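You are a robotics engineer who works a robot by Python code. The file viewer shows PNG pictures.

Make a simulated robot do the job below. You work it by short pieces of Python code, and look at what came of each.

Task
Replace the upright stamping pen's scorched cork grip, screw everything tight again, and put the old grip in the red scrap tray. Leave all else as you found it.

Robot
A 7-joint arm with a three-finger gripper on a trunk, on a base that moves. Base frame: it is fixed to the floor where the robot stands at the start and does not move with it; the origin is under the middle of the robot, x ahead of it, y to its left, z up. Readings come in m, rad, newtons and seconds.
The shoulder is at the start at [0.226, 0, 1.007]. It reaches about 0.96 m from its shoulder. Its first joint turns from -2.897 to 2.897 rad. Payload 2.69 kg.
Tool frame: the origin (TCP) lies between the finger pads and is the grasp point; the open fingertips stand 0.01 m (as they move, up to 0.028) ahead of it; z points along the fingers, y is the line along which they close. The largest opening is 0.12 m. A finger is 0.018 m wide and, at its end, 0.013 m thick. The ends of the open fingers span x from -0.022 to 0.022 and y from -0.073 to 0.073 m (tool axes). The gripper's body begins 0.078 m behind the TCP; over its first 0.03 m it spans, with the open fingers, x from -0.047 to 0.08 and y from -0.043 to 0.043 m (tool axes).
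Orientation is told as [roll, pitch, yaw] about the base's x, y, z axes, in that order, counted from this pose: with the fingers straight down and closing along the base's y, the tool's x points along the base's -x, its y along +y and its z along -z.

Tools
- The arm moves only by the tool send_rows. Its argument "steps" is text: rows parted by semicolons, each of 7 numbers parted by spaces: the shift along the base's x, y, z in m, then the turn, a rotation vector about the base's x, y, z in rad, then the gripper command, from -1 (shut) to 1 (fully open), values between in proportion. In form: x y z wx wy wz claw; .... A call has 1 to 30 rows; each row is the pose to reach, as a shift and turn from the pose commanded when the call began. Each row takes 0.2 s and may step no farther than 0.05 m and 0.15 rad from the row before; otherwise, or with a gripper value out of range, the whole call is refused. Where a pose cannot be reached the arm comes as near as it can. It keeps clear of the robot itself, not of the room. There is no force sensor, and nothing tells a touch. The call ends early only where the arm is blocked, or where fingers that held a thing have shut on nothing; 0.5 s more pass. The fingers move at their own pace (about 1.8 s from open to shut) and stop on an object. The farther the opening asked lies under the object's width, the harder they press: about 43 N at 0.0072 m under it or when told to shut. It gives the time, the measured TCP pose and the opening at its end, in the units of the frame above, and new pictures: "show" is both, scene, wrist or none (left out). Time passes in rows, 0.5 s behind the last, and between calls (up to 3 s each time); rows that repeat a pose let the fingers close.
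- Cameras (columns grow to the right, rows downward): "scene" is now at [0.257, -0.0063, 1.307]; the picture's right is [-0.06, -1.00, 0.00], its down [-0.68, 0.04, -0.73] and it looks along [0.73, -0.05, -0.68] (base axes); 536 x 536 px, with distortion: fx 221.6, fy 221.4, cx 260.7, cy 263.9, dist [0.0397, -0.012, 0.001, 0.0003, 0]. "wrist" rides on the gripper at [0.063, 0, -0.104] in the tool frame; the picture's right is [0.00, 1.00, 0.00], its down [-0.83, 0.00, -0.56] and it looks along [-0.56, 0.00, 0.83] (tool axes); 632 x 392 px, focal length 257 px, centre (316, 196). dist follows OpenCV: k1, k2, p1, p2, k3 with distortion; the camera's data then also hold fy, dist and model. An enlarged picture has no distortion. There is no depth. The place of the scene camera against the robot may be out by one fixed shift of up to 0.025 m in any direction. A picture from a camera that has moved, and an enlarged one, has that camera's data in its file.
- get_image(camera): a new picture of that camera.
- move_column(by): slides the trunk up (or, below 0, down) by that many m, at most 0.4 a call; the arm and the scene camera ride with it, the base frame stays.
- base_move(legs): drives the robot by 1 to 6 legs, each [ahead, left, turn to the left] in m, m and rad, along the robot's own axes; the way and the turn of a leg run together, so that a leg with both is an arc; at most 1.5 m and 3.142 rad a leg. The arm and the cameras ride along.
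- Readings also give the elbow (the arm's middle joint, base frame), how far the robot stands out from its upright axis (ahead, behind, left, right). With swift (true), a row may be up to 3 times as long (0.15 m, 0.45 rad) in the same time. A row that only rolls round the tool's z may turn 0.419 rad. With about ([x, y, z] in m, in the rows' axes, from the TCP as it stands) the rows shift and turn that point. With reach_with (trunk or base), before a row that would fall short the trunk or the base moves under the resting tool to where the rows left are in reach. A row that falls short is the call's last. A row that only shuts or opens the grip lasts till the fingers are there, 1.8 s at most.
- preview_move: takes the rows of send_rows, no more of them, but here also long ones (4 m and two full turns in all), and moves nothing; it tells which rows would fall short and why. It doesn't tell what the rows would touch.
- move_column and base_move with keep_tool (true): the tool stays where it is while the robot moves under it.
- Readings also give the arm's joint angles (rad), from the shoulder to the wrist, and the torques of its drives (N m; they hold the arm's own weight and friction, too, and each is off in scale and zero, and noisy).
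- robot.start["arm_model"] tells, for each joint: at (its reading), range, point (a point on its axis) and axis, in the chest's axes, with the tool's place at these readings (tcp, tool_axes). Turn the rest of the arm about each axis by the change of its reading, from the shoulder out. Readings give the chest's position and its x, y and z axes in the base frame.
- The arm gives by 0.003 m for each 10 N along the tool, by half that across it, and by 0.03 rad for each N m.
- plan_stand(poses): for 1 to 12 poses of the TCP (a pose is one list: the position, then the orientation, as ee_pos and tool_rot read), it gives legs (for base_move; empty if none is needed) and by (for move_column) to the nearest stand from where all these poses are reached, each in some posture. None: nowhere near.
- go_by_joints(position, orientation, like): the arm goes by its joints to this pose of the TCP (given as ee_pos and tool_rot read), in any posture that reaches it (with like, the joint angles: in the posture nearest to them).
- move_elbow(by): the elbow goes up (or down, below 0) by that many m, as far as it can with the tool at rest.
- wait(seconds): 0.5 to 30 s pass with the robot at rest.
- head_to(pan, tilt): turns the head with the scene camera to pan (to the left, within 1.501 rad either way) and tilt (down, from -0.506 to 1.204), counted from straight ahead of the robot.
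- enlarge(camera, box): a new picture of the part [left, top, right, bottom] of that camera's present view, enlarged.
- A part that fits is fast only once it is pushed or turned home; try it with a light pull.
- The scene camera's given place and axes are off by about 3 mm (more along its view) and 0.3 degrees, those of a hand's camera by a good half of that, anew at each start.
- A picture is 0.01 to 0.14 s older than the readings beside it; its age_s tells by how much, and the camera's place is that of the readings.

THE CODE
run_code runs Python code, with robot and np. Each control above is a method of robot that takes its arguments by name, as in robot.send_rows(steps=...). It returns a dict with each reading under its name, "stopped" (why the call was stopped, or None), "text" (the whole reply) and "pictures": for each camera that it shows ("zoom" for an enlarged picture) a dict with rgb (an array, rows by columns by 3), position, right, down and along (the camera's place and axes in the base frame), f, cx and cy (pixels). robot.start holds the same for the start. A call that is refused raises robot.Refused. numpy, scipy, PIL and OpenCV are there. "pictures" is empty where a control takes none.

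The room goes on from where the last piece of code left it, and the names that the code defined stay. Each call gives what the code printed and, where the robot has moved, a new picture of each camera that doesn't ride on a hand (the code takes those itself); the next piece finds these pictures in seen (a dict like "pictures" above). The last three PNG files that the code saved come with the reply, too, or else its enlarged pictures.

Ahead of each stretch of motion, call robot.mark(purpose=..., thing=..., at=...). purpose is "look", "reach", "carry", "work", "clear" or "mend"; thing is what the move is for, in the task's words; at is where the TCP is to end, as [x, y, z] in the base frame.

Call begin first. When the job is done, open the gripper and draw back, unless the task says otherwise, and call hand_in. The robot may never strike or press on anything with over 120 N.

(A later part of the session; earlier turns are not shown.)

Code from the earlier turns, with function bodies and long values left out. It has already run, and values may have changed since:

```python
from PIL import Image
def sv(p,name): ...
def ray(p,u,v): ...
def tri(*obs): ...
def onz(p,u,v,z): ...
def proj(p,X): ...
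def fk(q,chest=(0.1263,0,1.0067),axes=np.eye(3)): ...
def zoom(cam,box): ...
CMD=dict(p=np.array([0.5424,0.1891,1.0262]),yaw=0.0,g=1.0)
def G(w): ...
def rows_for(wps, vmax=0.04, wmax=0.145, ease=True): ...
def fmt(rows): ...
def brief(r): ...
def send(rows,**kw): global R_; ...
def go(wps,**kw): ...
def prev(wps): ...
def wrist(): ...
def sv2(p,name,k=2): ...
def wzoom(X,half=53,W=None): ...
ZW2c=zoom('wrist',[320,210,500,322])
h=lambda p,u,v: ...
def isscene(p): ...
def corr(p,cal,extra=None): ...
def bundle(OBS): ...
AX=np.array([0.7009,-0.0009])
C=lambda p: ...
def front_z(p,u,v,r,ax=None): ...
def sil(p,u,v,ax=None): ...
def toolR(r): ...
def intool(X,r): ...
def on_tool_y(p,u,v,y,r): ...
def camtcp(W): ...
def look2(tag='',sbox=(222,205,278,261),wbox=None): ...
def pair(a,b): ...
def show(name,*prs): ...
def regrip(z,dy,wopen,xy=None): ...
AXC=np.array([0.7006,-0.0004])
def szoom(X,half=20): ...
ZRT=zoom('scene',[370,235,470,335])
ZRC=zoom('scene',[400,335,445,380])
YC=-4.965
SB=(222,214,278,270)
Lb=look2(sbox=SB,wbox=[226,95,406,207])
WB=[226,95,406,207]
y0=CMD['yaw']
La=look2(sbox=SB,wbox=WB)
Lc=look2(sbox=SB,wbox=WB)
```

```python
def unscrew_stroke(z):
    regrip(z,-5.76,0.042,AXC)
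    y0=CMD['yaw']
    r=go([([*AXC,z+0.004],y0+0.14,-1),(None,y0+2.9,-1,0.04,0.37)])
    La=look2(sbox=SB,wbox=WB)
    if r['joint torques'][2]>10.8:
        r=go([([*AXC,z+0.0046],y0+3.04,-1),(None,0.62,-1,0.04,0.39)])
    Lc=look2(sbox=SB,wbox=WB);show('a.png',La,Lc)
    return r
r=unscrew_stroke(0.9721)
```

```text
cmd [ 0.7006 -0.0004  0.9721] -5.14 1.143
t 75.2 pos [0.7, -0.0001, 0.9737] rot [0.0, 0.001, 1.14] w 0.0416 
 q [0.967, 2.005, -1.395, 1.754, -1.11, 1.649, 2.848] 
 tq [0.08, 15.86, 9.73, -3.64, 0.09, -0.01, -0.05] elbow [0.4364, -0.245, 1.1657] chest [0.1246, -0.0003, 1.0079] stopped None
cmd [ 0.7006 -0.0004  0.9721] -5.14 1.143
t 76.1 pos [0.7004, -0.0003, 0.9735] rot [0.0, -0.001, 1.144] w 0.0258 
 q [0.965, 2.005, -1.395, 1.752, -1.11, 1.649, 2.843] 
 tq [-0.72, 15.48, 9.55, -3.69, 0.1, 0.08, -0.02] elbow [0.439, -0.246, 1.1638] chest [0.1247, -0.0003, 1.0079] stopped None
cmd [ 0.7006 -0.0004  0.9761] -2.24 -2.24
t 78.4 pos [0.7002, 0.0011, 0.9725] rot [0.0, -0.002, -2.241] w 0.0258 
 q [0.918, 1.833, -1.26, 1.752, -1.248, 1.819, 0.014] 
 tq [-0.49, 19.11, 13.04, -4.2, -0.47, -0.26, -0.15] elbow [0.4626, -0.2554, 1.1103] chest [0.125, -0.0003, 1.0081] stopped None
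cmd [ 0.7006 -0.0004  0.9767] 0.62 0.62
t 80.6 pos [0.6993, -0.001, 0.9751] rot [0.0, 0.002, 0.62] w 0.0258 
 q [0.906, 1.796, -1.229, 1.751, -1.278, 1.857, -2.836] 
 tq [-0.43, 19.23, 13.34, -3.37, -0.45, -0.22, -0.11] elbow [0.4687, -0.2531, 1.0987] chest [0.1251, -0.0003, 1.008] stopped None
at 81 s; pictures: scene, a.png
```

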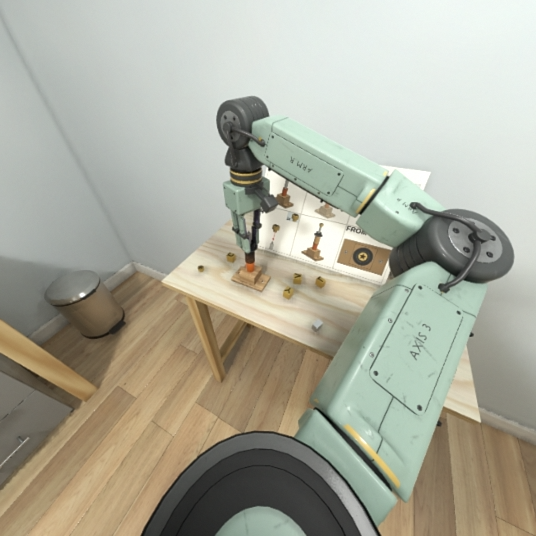

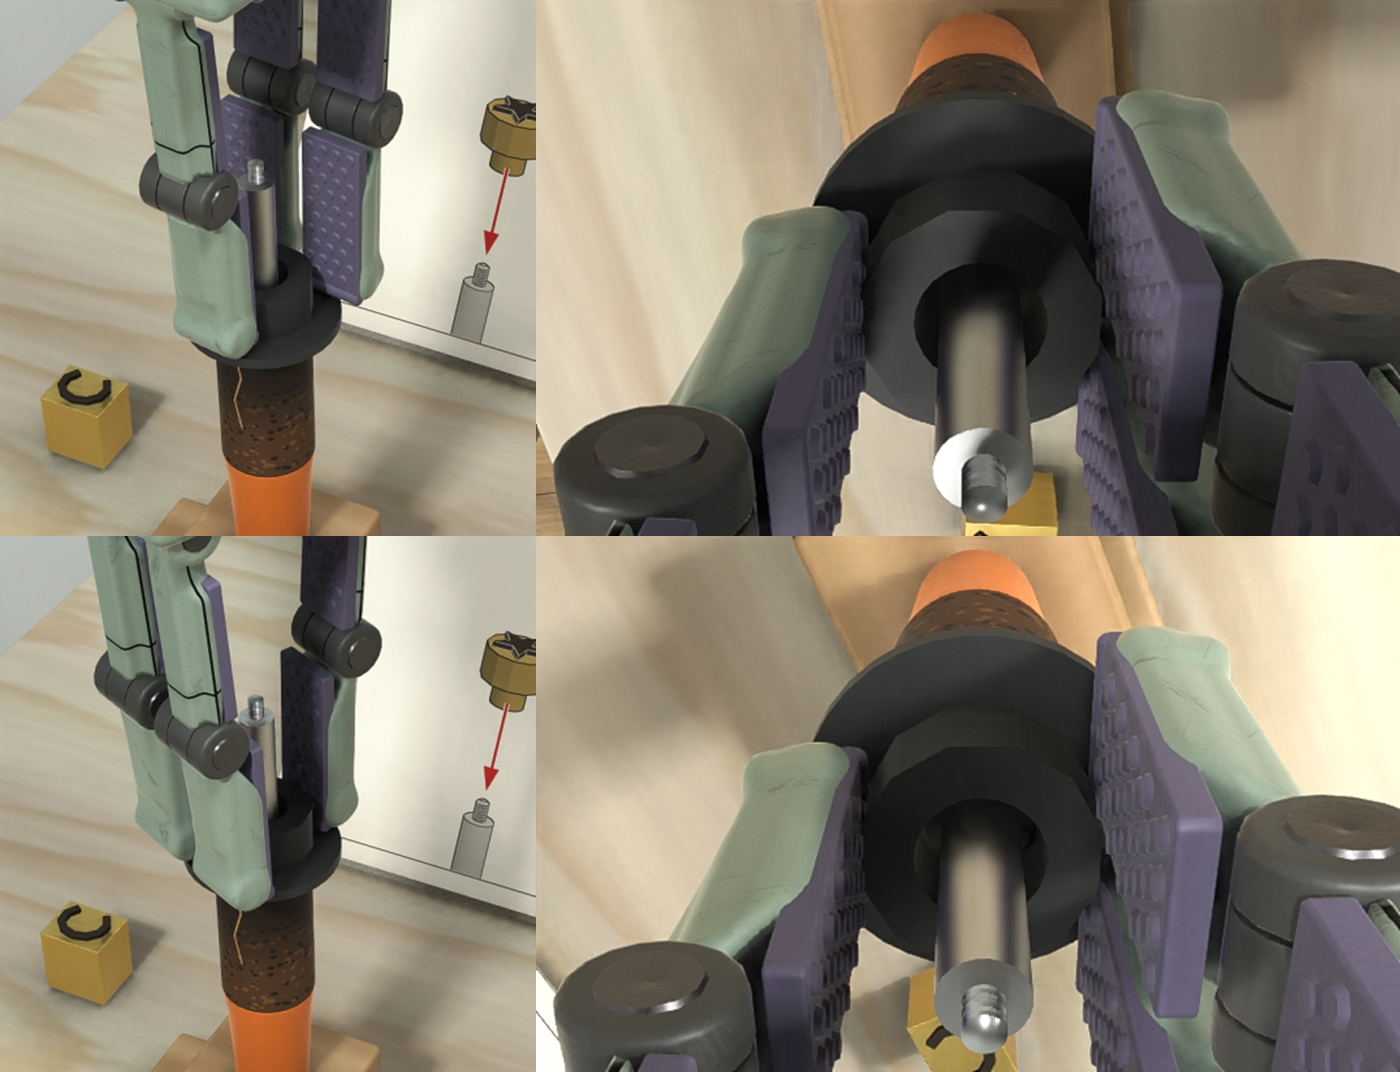

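```python
r=unscrew_stroke(0.9732)
```

```text
cmd [ 0.7006 -0.0004  0.9732] -5.14 1.143
t 84.8 pos [0.6995, -0.0001, 0.9739] rot [-0.002, -0.001, 1.138] w 0.0418 
 q [0.965, 1.995, -1.388, 1.756, -1.119, 1.658, 2.852] 
 tq [-0.04, 15.97, 9.81, -4.13, 0.07, -0.01, -0.05] elbow [0.4389, -0.2497, 1.1619] chest [0.1265, 0.0004, 1.0078] stopped None
cmd [ 0.7006 -0.0004  0.9732] -5.14 1.143
t 85.7 pos [0.6998, -0.0004, 0.974] rot [-0.003, -0.002, 1.143] w 0.0257 
 q [0.965, 1.995, -1.388, 1.754, -1.119, 1.658, 2.848] 
 tq [-0.65, 16.14, 9.54, -3.64, 0.08, -0.03, -0.02] elbow [0.4389, -0.2497, 1.1619] chest [0.1266, 0.0003, 1.0078] stopped None
cmd [ 0.7006 -0.0004  0.9772] -2.24 -2.24
t 88.0 pos [0.701, 0.0002, 0.9739] rot [-0.001, 0.0, -2.234] w 0.0257 
 q [0.927, 1.861, -1.279, 1.749, -1.223, 1.794, -0.002] 
 tq [1.39, 19.81, 13.62, -4.74, -0.81, 0.38, -0.11] elbow [0.4567, -0.256, 1.1177] chest [0.127, 0.0011, 1.0055] stopped None
cmd [ 0.7006 -0.0004  0.9778] 0.62 0.62
t 89.9 pos [0.7001, 0.0001, 0.9756] rot [0.0, 0.004, 0.62] w 0.0257 
 q [0.915, 1.826, -1.25, 1.747, -1.253, 1.834, -2.845] 
 tq [-0.6, 19.06, 12.99, -4.24, -0.42, -0.03, -0.08] elbow [0.4606, -0.2555, 1.1067] chest [0.1268, 0.0001, 1.0061] stopped None
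at 90 s; pictures: scene, a.png
```

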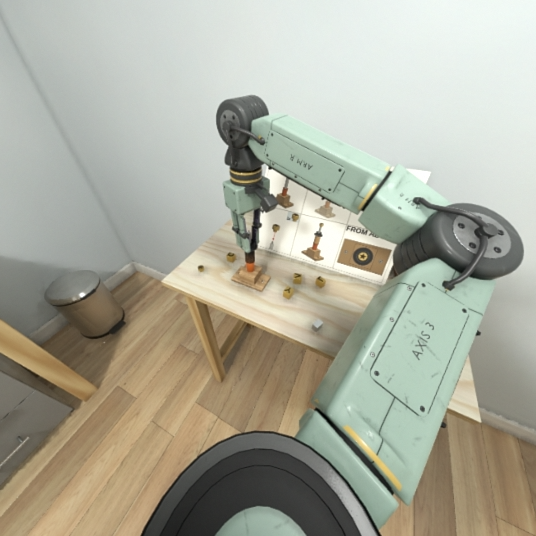

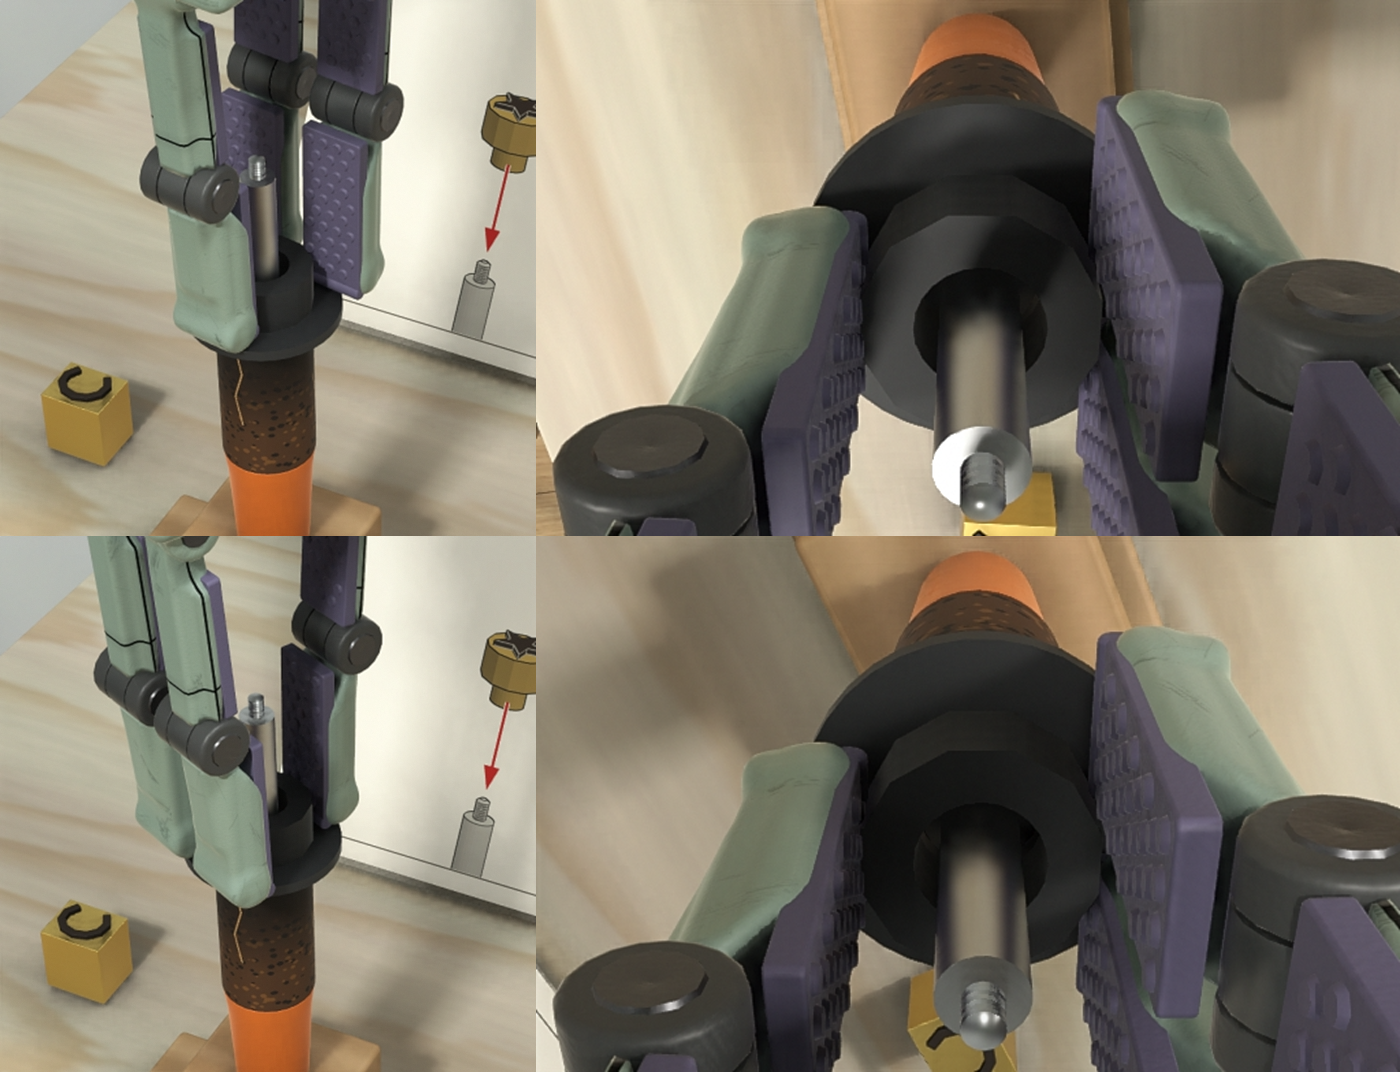

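```python
r=unscrew_stroke(0.9741)
```

```text
cmd [ 0.7006 -0.0004  0.9741] -5.14 1.143
t 94.2 pos [0.7001, 0.0001, 0.9759] rot [-0.001, -0.001, 1.142] w 0.0415 
 q [0.963, 1.997, -1.384, 1.751, -1.117, 1.662, 2.848] 
 tq [-0.25, 15.55, 9.45, -3.64, 0.02, 0.07, -0.11] elbow [0.4416, -0.2455, 1.1638] chest [0.1259, 0.0004, 1.007] stopped None
cmd [ 0.7006 -0.0004  0.9741] -5.14 1.143
t 95.1 pos [0.7002, -0.0, 0.9758] rot [-0.001, -0.001, 1.144] w 0.026 
 q [0.963, 1.997, -1.384, 1.751, -1.117, 1.662, 2.847] 
 tq [-0.38, 15.7, 9.38, -3.88, -0.02, 0.01, -0.03] elbow [0.4416, -0.2455, 1.1638] chest [0.1261, 0.0003, 1.007] stopped None
cmd [ 0.7006 -0.0004  0.9781] -2.24 -2.24
t 97.4 pos [0.6999, -0.0007, 0.9778] rot [0.002, 0.001, -2.24] w 0.0253 
 q [0.934, 1.885, -1.288, 1.744, -1.206, 1.778, -0.007] 
 tq [-0.18, 14.97, 9.78, -3.15, -0.09, 0.03, -0.09] elbow [0.4559, -0.2526, 1.1272] chest [0.1255, -0.0005, 1.006] stopped None
at 97 s; pictures: scene, a.png
```

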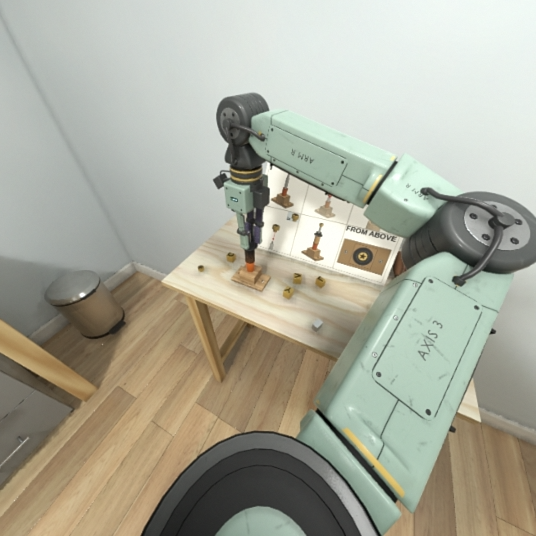

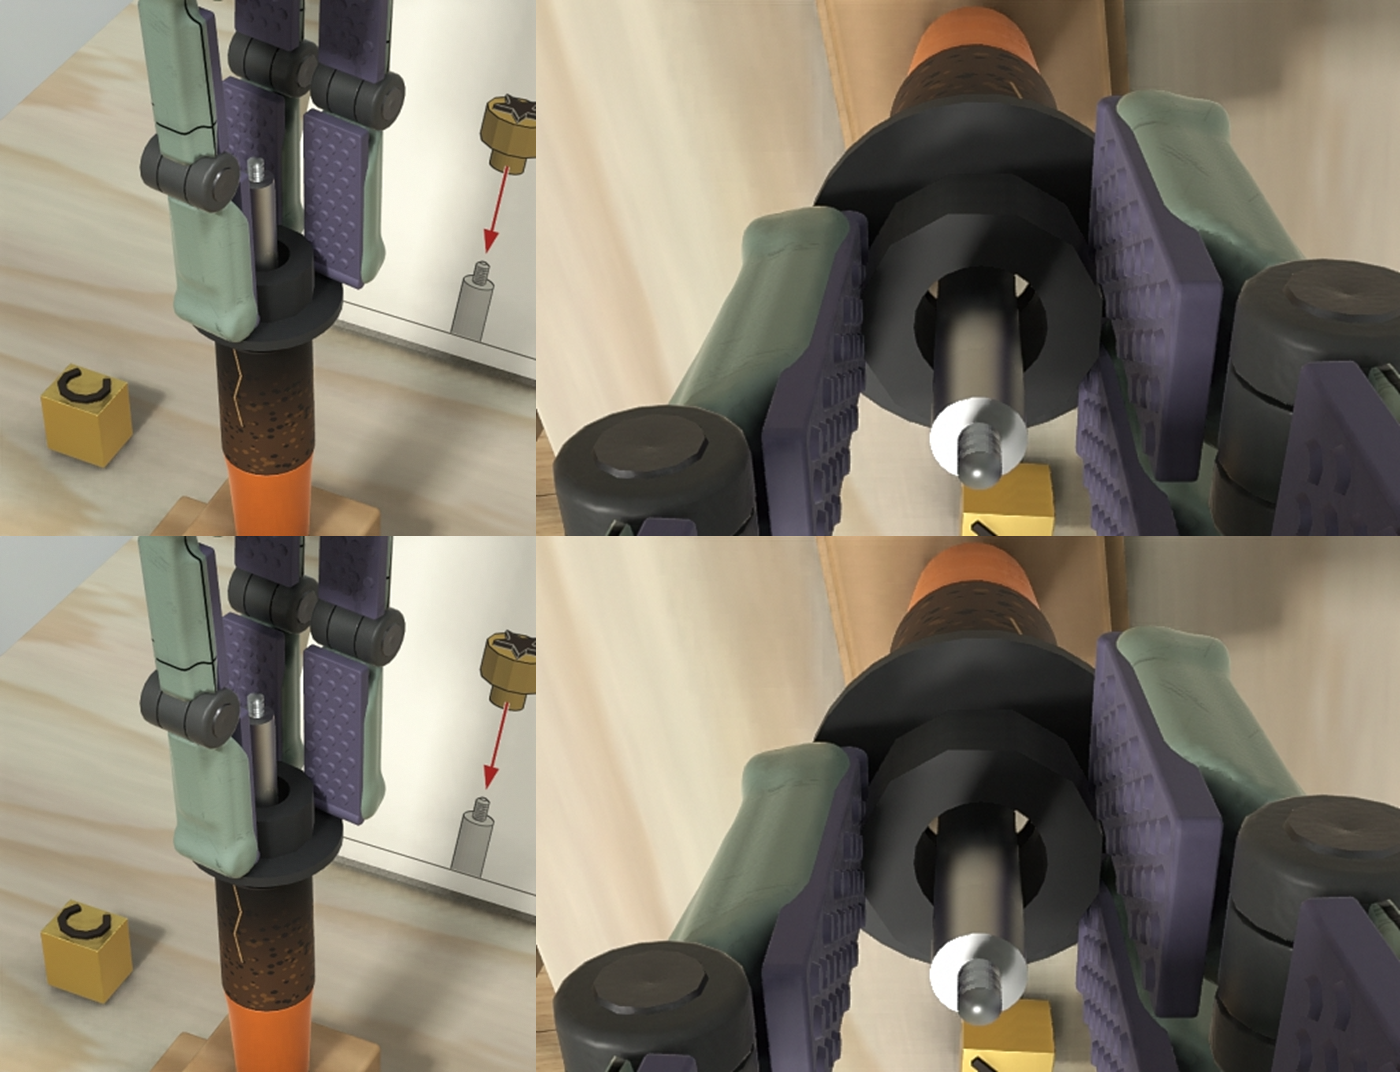

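```python
CP=np.array([0.686,0.112]);YK=-2.24
robot.mark(purpose='carry',thing='collar',at=[*CP,0.851])
r=go([([*AXC,0.99],YK,-1,0.006),([*AXC,1.042],YK,-1,0.018),([0.697,0.03,1.046],YK,-1),([0.691,0.075,1.025],YK,-1,0.03),([0.687,0.105,0.98],YK,-1,0.03),([*CP,0.88],YK,-1,0.035),([*CP,0.858],YK,-1,0.012),([*CP,0.8505],YK,-1,0.003)])
A=szoom([*CP,0.835],20);B=zoom('wrist',WB);show('a.png',(A,B))
ZST2=szoom([*AX,0.94],22);sv2(ZST2,'b.png')
```

```text
cmd [0.686  0.112  0.8505] -2.24 -2.24
t 101.2 pos [0.685, 0.1119, 0.8518] rot [0.002, 0.001, -2.24] w 0.0253 
 q [0.723, 1.799, -1.525, 1.887, -1.34, 1.541, 0.264] 
 tq [0.22, 15.02, 9.21, -1.78, -0.04, 0.03, -0.11] elbow [0.5126, -0.2044, 1.09] chest [0.1254, -0.0005, 1.006] stopped None
at 101 s; pictures: scene, a.png, b.png
```

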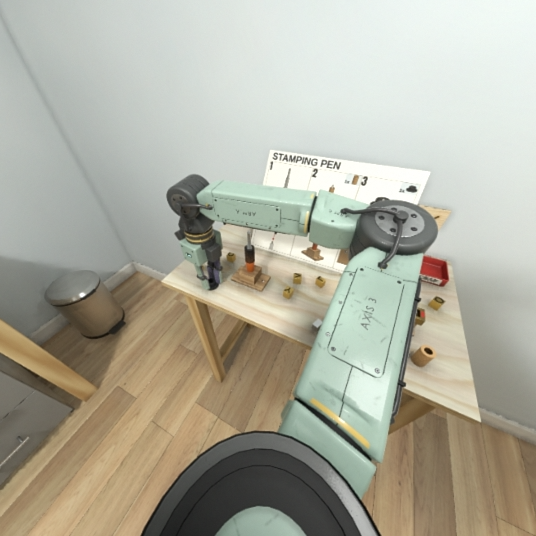

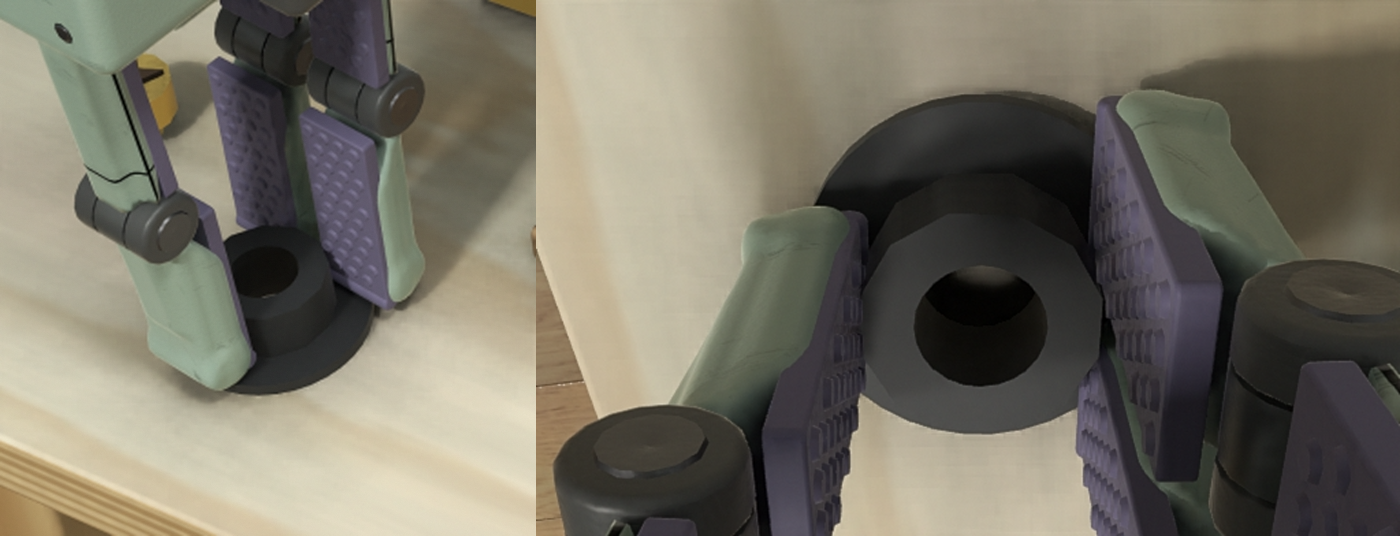

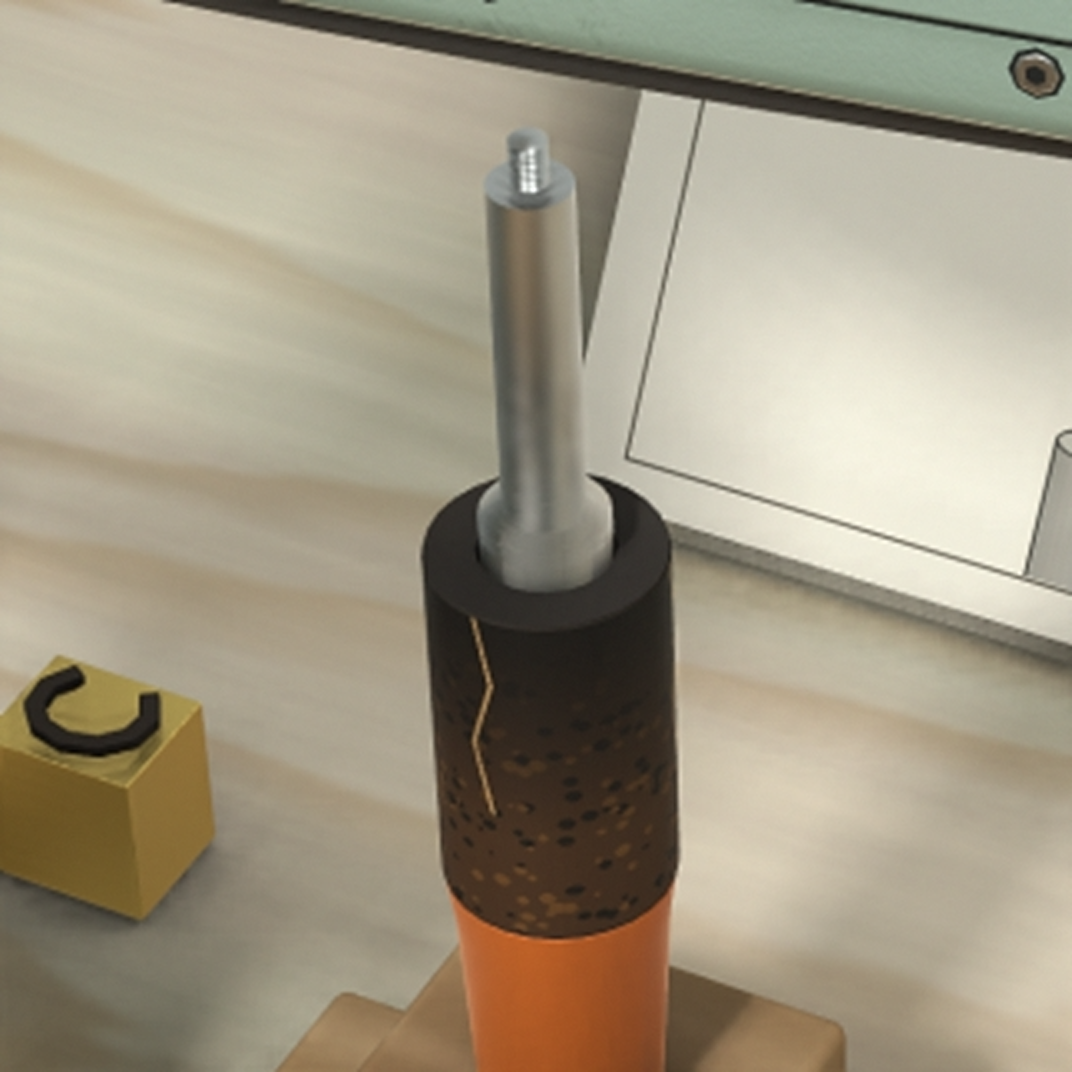

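```python
for n,(u,v) in dict(b1=(928,276),b2=(724,215),sheetR=(614,276)).items(): print(n,onz(C(ZRT),u-536,v,0.8185))
for z in (0.845,0.85):
    print(z,[onz(C(ZRT),u-536,v,z)[:2] for u,v in [(748,96),(947,142),(957,243),(745,188)]])
print('holder',tri((C(ZRT),831-536,461),h(C(ZW2c),791,677)),tri((C(ZRT),828-536,399),h(C(ZW2c),922,649)))
print('handle',onz(C(ZRT),700-536,110,0.86),'O',onz(C(ZRT),905-536,349,0.842))
print('cork',tri((C(ZRC),1408-1072,197),h(C(ZW2c),549,706)),onz(C(ZRC),1408-1072,197,0.863))
print('old top',front_z(ZST2,548/2,631/2,0.0132),'bot',front_z(ZST2,560/2,939/2,0.0132),'shoulder',front_z(ZST2,530/2,209/2,0.0047),'stud',sil(ZST2,528/2,136/2))
S=seen['scene']
for z in (1.03,1.06,1.09): print('sheet top',onz(C(S),270,150,z),onz(C(S),430,172,z))
prev([([*AXC,1.08],YK,0),([0.64,-0.25,1.07],YK,0),([0.68,-0.5,0.98],YK,0),([0.68,-0.51,0.88],YK,0)])
prev([([*AXC,1.08],-1.5,0),([0.64,-0.25,1.07],-1,0),([0.67,-0.5,0.98],-0.52,0),([0.67,-0.5,0.88],-0.52,0),([0.67,-0.5,0.98],-0.52,0),([0.445,-0.347,0.96],-0.52,0),([0.445,-0.347,0.875],-0.52,0),([0.445,-0.347,0.96],-0.52,0),([*AXC,1.08],0,0)])
```

```text
b1 [ 0.6418 -0.5376  0.8185]
b2 [ 0.6918 -0.4539  0.8185]
sheetR [ 0.652  -0.3727  0.8185]
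0.845 [array([ 0.76  , -0.4934]), array([ 0.7148, -0.5826]), array([ 0.6409, -0.5372]), array([ 0.6864, -0.4507])]
0.85 [array([ 0.7544, -0.488 ]), array([ 0.7097, -0.5762]), array([ 0.6367, -0.5313]), array([ 0.6816, -0.4458])]
holder (array([ 0.5034, -0.3711,  0.875 ]), [9.157441062948093e-05, 9.157441062948792e-05]) (array([ 0.5323, -0.3873,  0.8755]), [5.980683582774918e-06, 5.9806835827370865e-06])
handle [ 0.7333 -0.4441  0.86  ] O [ 0.5796 -0.4709  0.842 ]
cork (array([ 0.4442, -0.3468,  0.863 ]), [0.00012301726741380088, 0.00012301726741372667]) [ 0.4443 -0.347   0.863 ]
old top 0.9371858713725166 bot 0.8934759901072338 shoulder 0.9843623009767918 stud (0.0001, 0.9898)
sheet top [ 1.1764 -0.0946  1.03  ] [ 0.9163 -0.5584  1.03  ]
sheet top [ 1.0724 -0.0843  1.06  ] [ 0.8417 -0.4957  1.06  ]
sheet top [ 0.9685 -0.0739  1.09  ] [ 0.7671 -0.433   1.09  ]
every row is in reach
would fall short: row 3, 4, 5 (row 3: joint 7 at its end (1 is at the shoulder); short by 0.014 m and 0.035 rad; another posture of the arm reaches the last pose; with reach_with the robot looks for a place from which the rows are in reach)
at 101 s; pictures: scene
```

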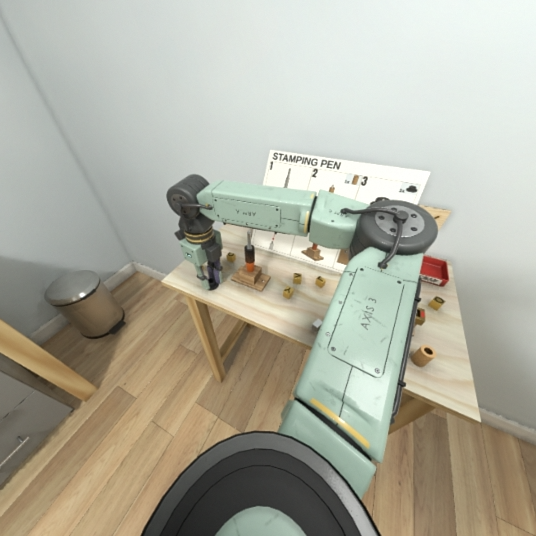

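```python
robot.mark(purpose='clear',thing='collar',at=[*CP,0.89])
g=G(0.044);P_=CMD['p'].copy()
r=send([(P_,YK,g)]+[(np.array([*CP,z]),YK,g) for z in (0.865,0.89)])
WK=wrist();ZWK=wzoom([*CP,0.83],60,WK);AK=szoom([*CP,0.83],20);show('a.png',(AK,ZWK))
robot.mark(purpose='reach',thing='scorched cork grip',at=[*AXC,0.948])
YO=-1.3
r=go([([0.687,0.105,0.98],-1.95,g),([0.693,0.065,1.03],-1.7,g),([0.699,0.012,1.04],-1.48,g),([*AXC,1.02],-1.38,g),([*AXC,0.97],YO,g,0.025),([*AXC,0.948],YO,g,0.012)])
La=look2(sbox=SB,wbox=[206,95,426,231]);show('b.png',La)
```

```text
cmd [0.686 0.112 0.89 ] -2.24 -2.24
t 102.7 pos [0.6857, 0.1108, 0.893] rot [0.002, 0.003, -2.24] w 0.0434 
 q [0.726, 1.847, -1.461, 1.855, -1.276, 1.592, 0.246] 
 tq [-0.84, 16.23, 9.91, -2.64, -0.05, 0.07, -0.02] elbow [0.5056, -0.2024, 1.1081] chest [0.1255, -0.0004, 1.0059] stopped None
cmd [ 0.7006 -0.0004  0.948 ] -1.3 -1.3
t 105.4 pos [0.6982, -0.0011, 0.9491] rot [-0.001, 0.001, -1.3] w 0.0434 
 q [0.946, 1.85, -1.33, 1.791, -1.241, 1.735, -0.932] 
 tq [-0.86, 15.82, 9.73, -2.96, -0.1, -0.09, -0.06] elbow [0.4565, -0.2588, 1.1129] chest [0.1256, -0.0005, 1.0065] stopped None
at 105 s; pictures: scene, a.png, b.png
```

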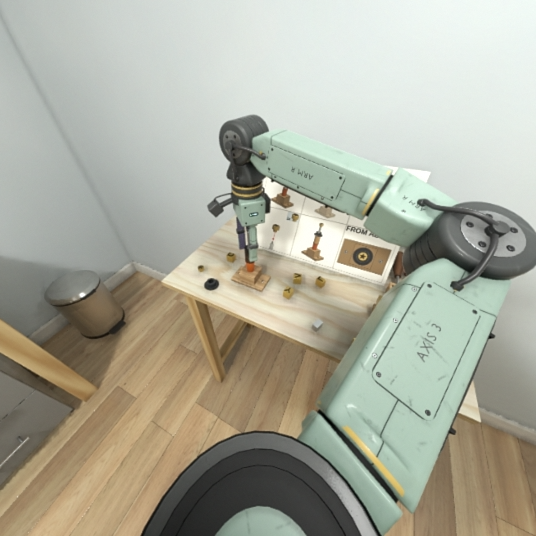

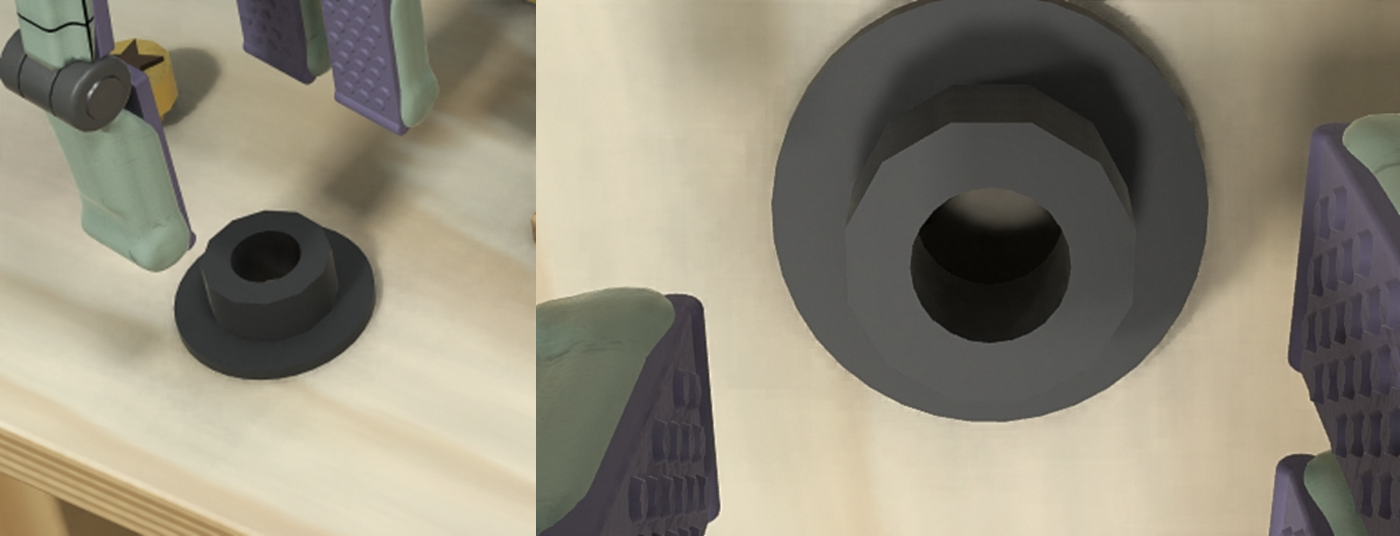

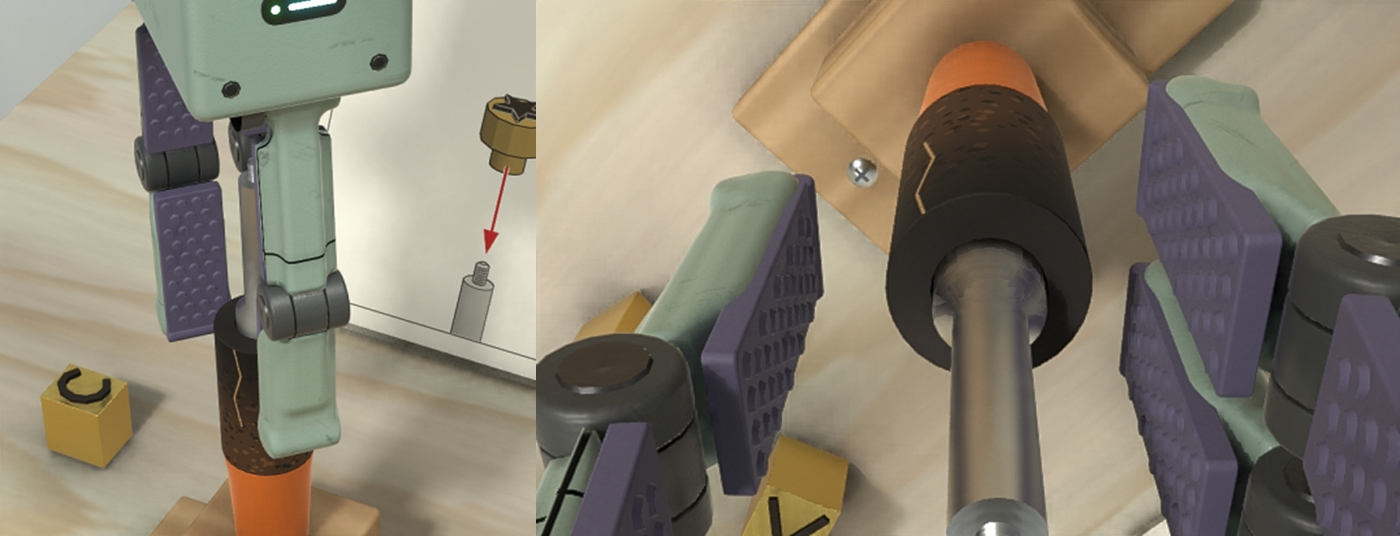

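```python
GC=G(0.0195);A2=AXC+[0.0005,0.0002]
WB2=[206,95,426,231]
P_=np.array([*A2,0.948])
r=send([(P_,YO,G(0.044)),(P_,YO,GC)])
LO0=look2(sbox=SB,wbox=WB2)
robot.mark(purpose='carry',thing='scorched cork grip, to the red scrap tray',at=[0.68,-0.515,0.878])
r=go([([*A2,0.96],YO,GC,0.004)])
LO1=look2(sbox=SB,wbox=WB2);show('b.png',LO0,LO1)
prev([([*A2,1.065],YO,0),([0.64,-0.2,1.06],-1.2,0),([0.61,-0.42,1.01],-1.1,0),([0.67,-0.51,0.95],-1.05,0),([0.68,-0.515,0.878],-1.05,0),([0.67,-0.51,0.95],-1.05,0),([0.445,-0.347,0.96],-1.05,0),([0.445,-0.347,0.87],-1.05,0)])
```

```text
cmd [ 0.7011 -0.0002  0.948 ] -1.3 -1.3
t 106.7 pos [0.7005, -0.0006, 0.9485] rot [-0.001, 0.001, -1.3] w 0.0245 
 q [0.942, 1.85, -1.332, 1.787, -1.241, 1.735, -0.934] 
 tq [-0.45, 16.23, 10.02, -2.78, -0.02, 0.01, -0.06] elbow [0.4548, -0.259, 1.1149] chest [0.1256, -0.0004, 1.0065] stopped None
cmd [ 0.7011 -0.0002  0.96  ] -1.3 -1.3
t 107.7 pos [0.7012, -0.0003, 0.9605] rot [-0.003, 0.0, -1.305] w 0.0245 
 q [0.937, 1.866, -1.316, 1.766, -1.225, 1.752, -0.939] 
 tq [-0.59, 16.35, 10.34, -2.62, -0.04, -0.24, -0.07] elbow [0.456, -0.2525, 1.1197] chest [0.1256, -0.0004, 1.0065] stopped None
every row is in reach
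at 108 s; pictures: scene, b.png
```

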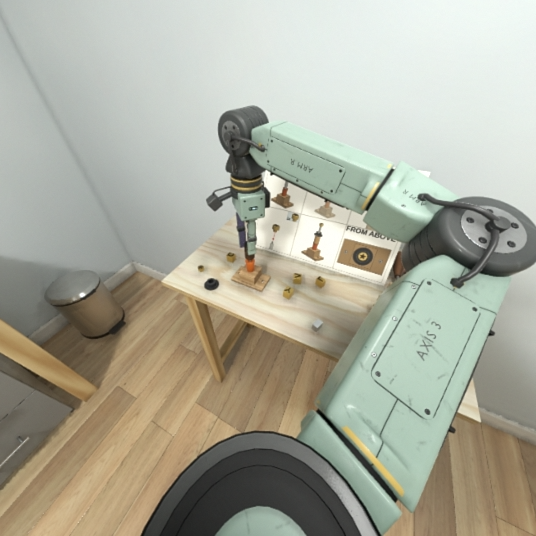

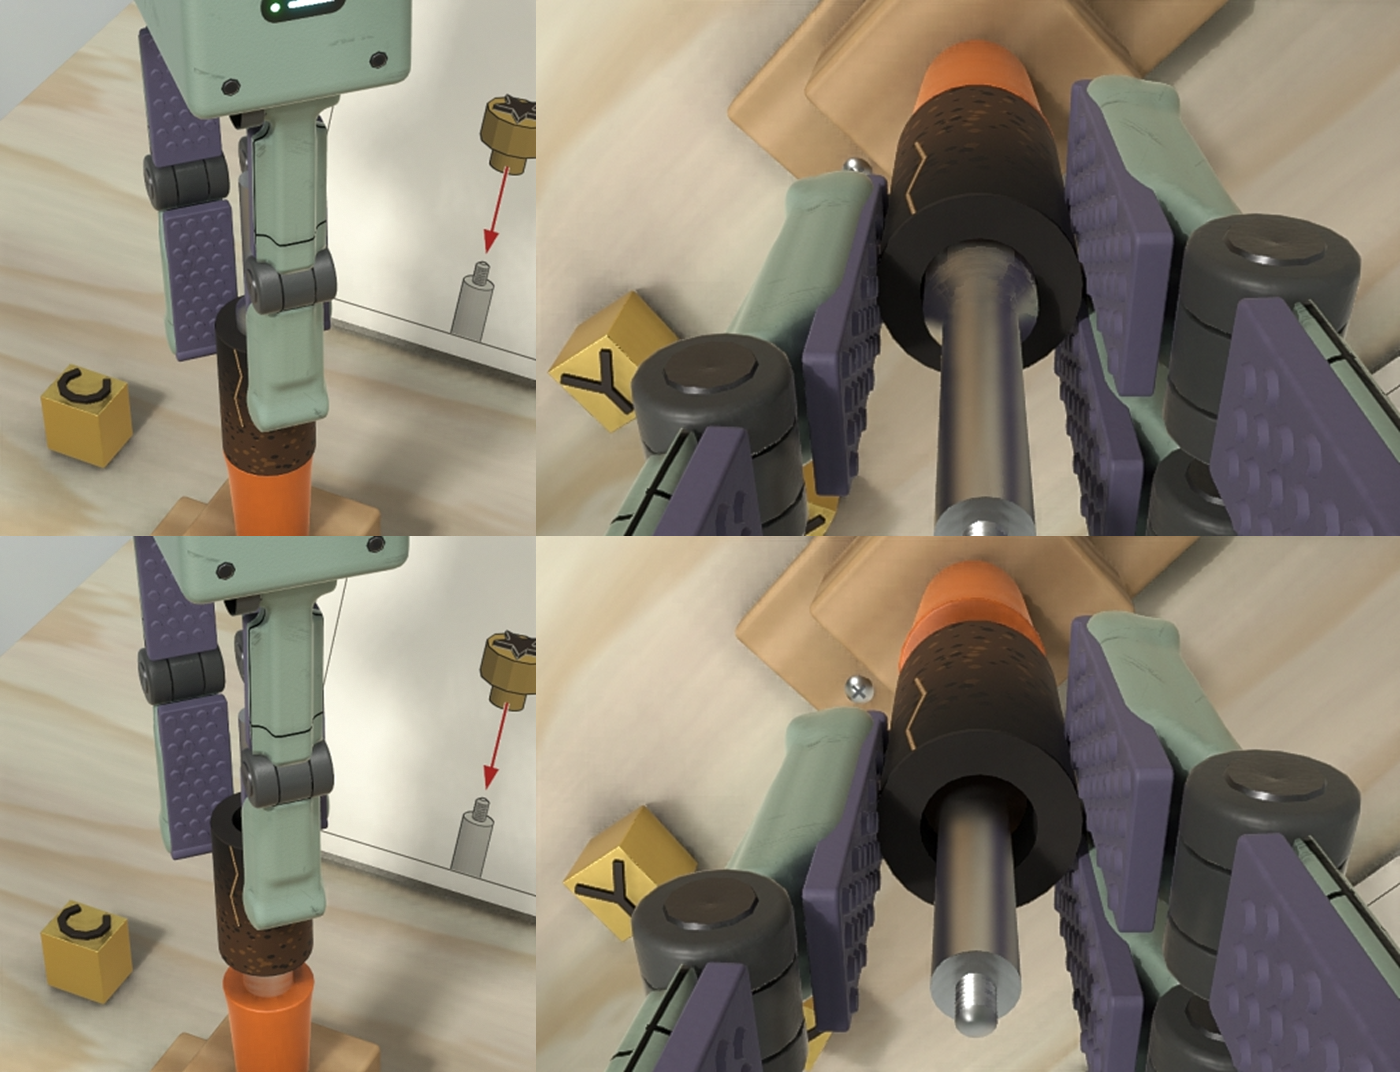

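```python
YT=-1.1
r=go([([*A2,1.0],YO,GC,0.01),([*A2,1.062],YO,GC,0.021),([0.69,-0.025,1.066],-1.29,GC),([0.62,-0.2,1.05],-1.22,GC),([0.595,-0.33,1.025],-1.17,GC),([0.605,-0.43,0.995],-1.13,GC),([0.655,-0.495,0.96],YT,GC,0.03),([0.676,-0.513,0.93],YT,GC,0.021)])
WT=wrist();sv2(WT,'a.png')
A=szoom([0.69,-0.515,0.86],35);ZST3=szoom([*AX,0.94],22)
Image.fromarray(np.hstack([A['rgb'],ZST3['rgb']])).save('b.png')
print(2*proj(C(WT),[0.68,-0.515,0.822]),[2*proj(C(WT),[*p,0.845]) for p in ([0.76,-0.4934],[0.7148,-0.5826],[0.6409,-0.5372],[0.6864,-0.4507])])
```

```text
cmd [ 0.676 -0.513  0.93 ] -1.1 -1.1
t 113.1 pos [0.6748, -0.5121, 0.9304] rot [0.001, -0.001, -1.096] w 0.0245 
 q [1.222, 1.792, -1.51, 0.717, -1.47, 1.773, -2.532] 
 tq [0.12, 25.42, 6.65, -0.84, -0.08, -0.04, -0.04] elbow [0.3815, -0.3152, 1.0892] chest [0.1257, -0.0003, 1.0067] stopped None
[644.7167 236.5168] [array([849.0781, 298.3703]), array([643.2451, 416.548 ]), array([527.7827, 259.9091]), array([759.1904,  89.3312])]
at 113 s; pictures: scene, a.png, b.png
```

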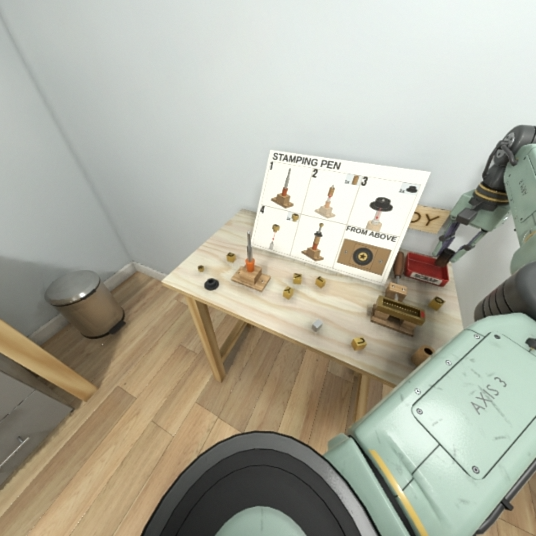

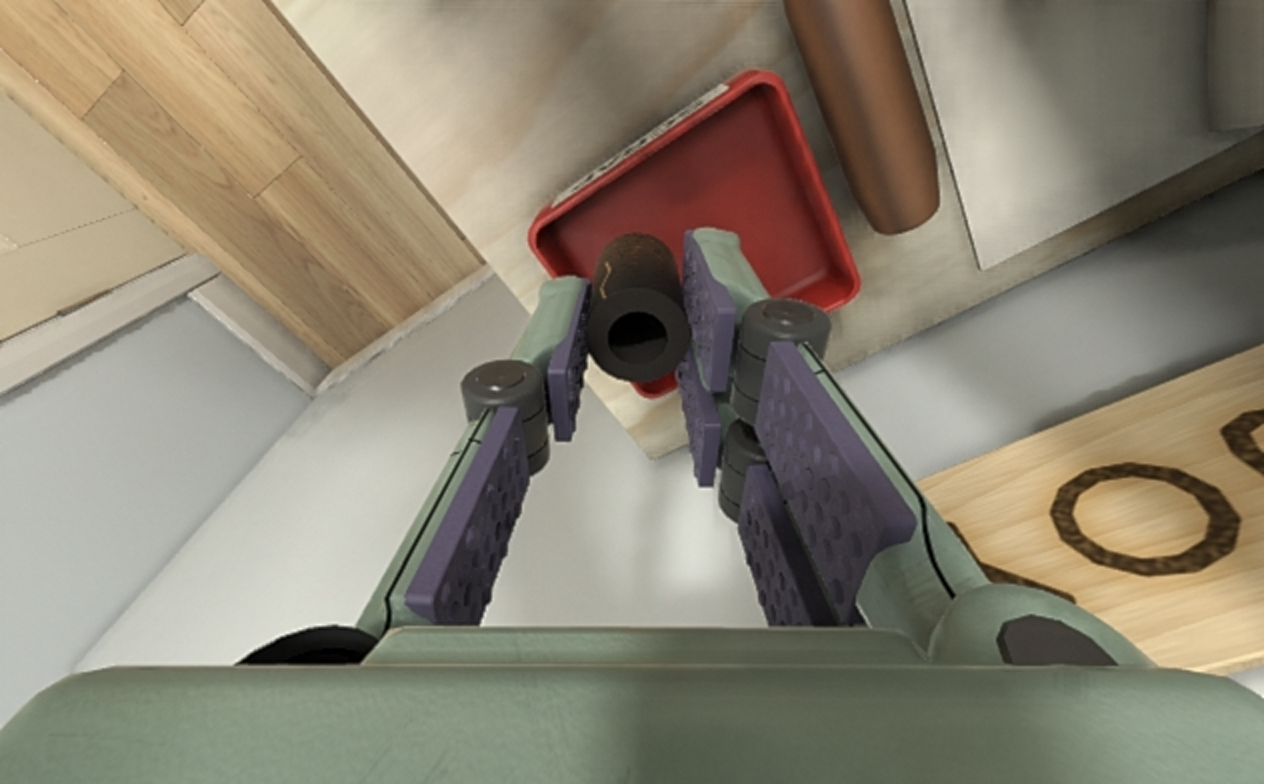

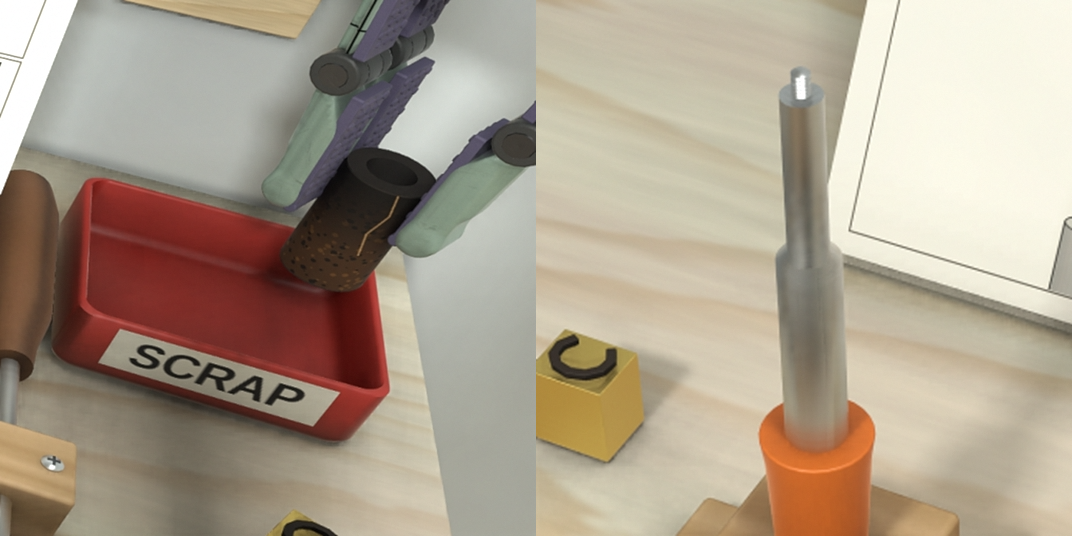

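```python
for a,b in [((745,188),(765,76)),((748,96),(856,292)),((955,243),(533,240))]:
    print(tri((C(ZRT),a[0]-536,a[1]),h(C(WT),*b)))
TP=np.array([0.688,-0.514])
prev([([*TP,0.90],YT,0),([*TP,0.876],YT,0)])
SALL=seen['scene'];ZALL=zoom('scene',[265,215,445,395]);sv2(ZALL,'c.png')
r=go([([0.686,-0.514,0.90],YT,GC,0.017),([*TP,0.883],YT,GC,0.009),([*TP,0.8758],YT,GC,0.003)])
A=szoom([0.69,-0.515,0.85],35);B=zoom('wrist',[166,45,466,231]);show('a.png',(A,B))
```

```text
(array([ 0.6845, -0.4476,  0.8479]), [0.0008976112552317068, 0.0008976112552317527])
(array([ 0.7576, -0.4899,  0.8483]), [0.0009957005487333036, 0.000995700548733402])
(array([ 0.6386, -0.5294,  0.8489]), [0.0021204457247980114, 0.002120445724797892])
every row is in reach
cmd [ 0.688  -0.514   0.8758] -1.1 -1.1
t 114.9 pos [0.6876, -0.5141, 0.8775] rot [0.003, -0.003, -1.096] w 0.0245 
 q [1.206, 1.721, -1.538, 0.724, -1.494, 1.7, -2.519] 
 tq [-0.14, 24.2, 5.91, -0.16, 0.06, 0.01, -0.03] elbow [0.3863, -0.3211, 1.0607] chest [0.1256, -0.0003, 1.0068] stopped None
at 115 s; pictures: scene, c.png, a.png
```

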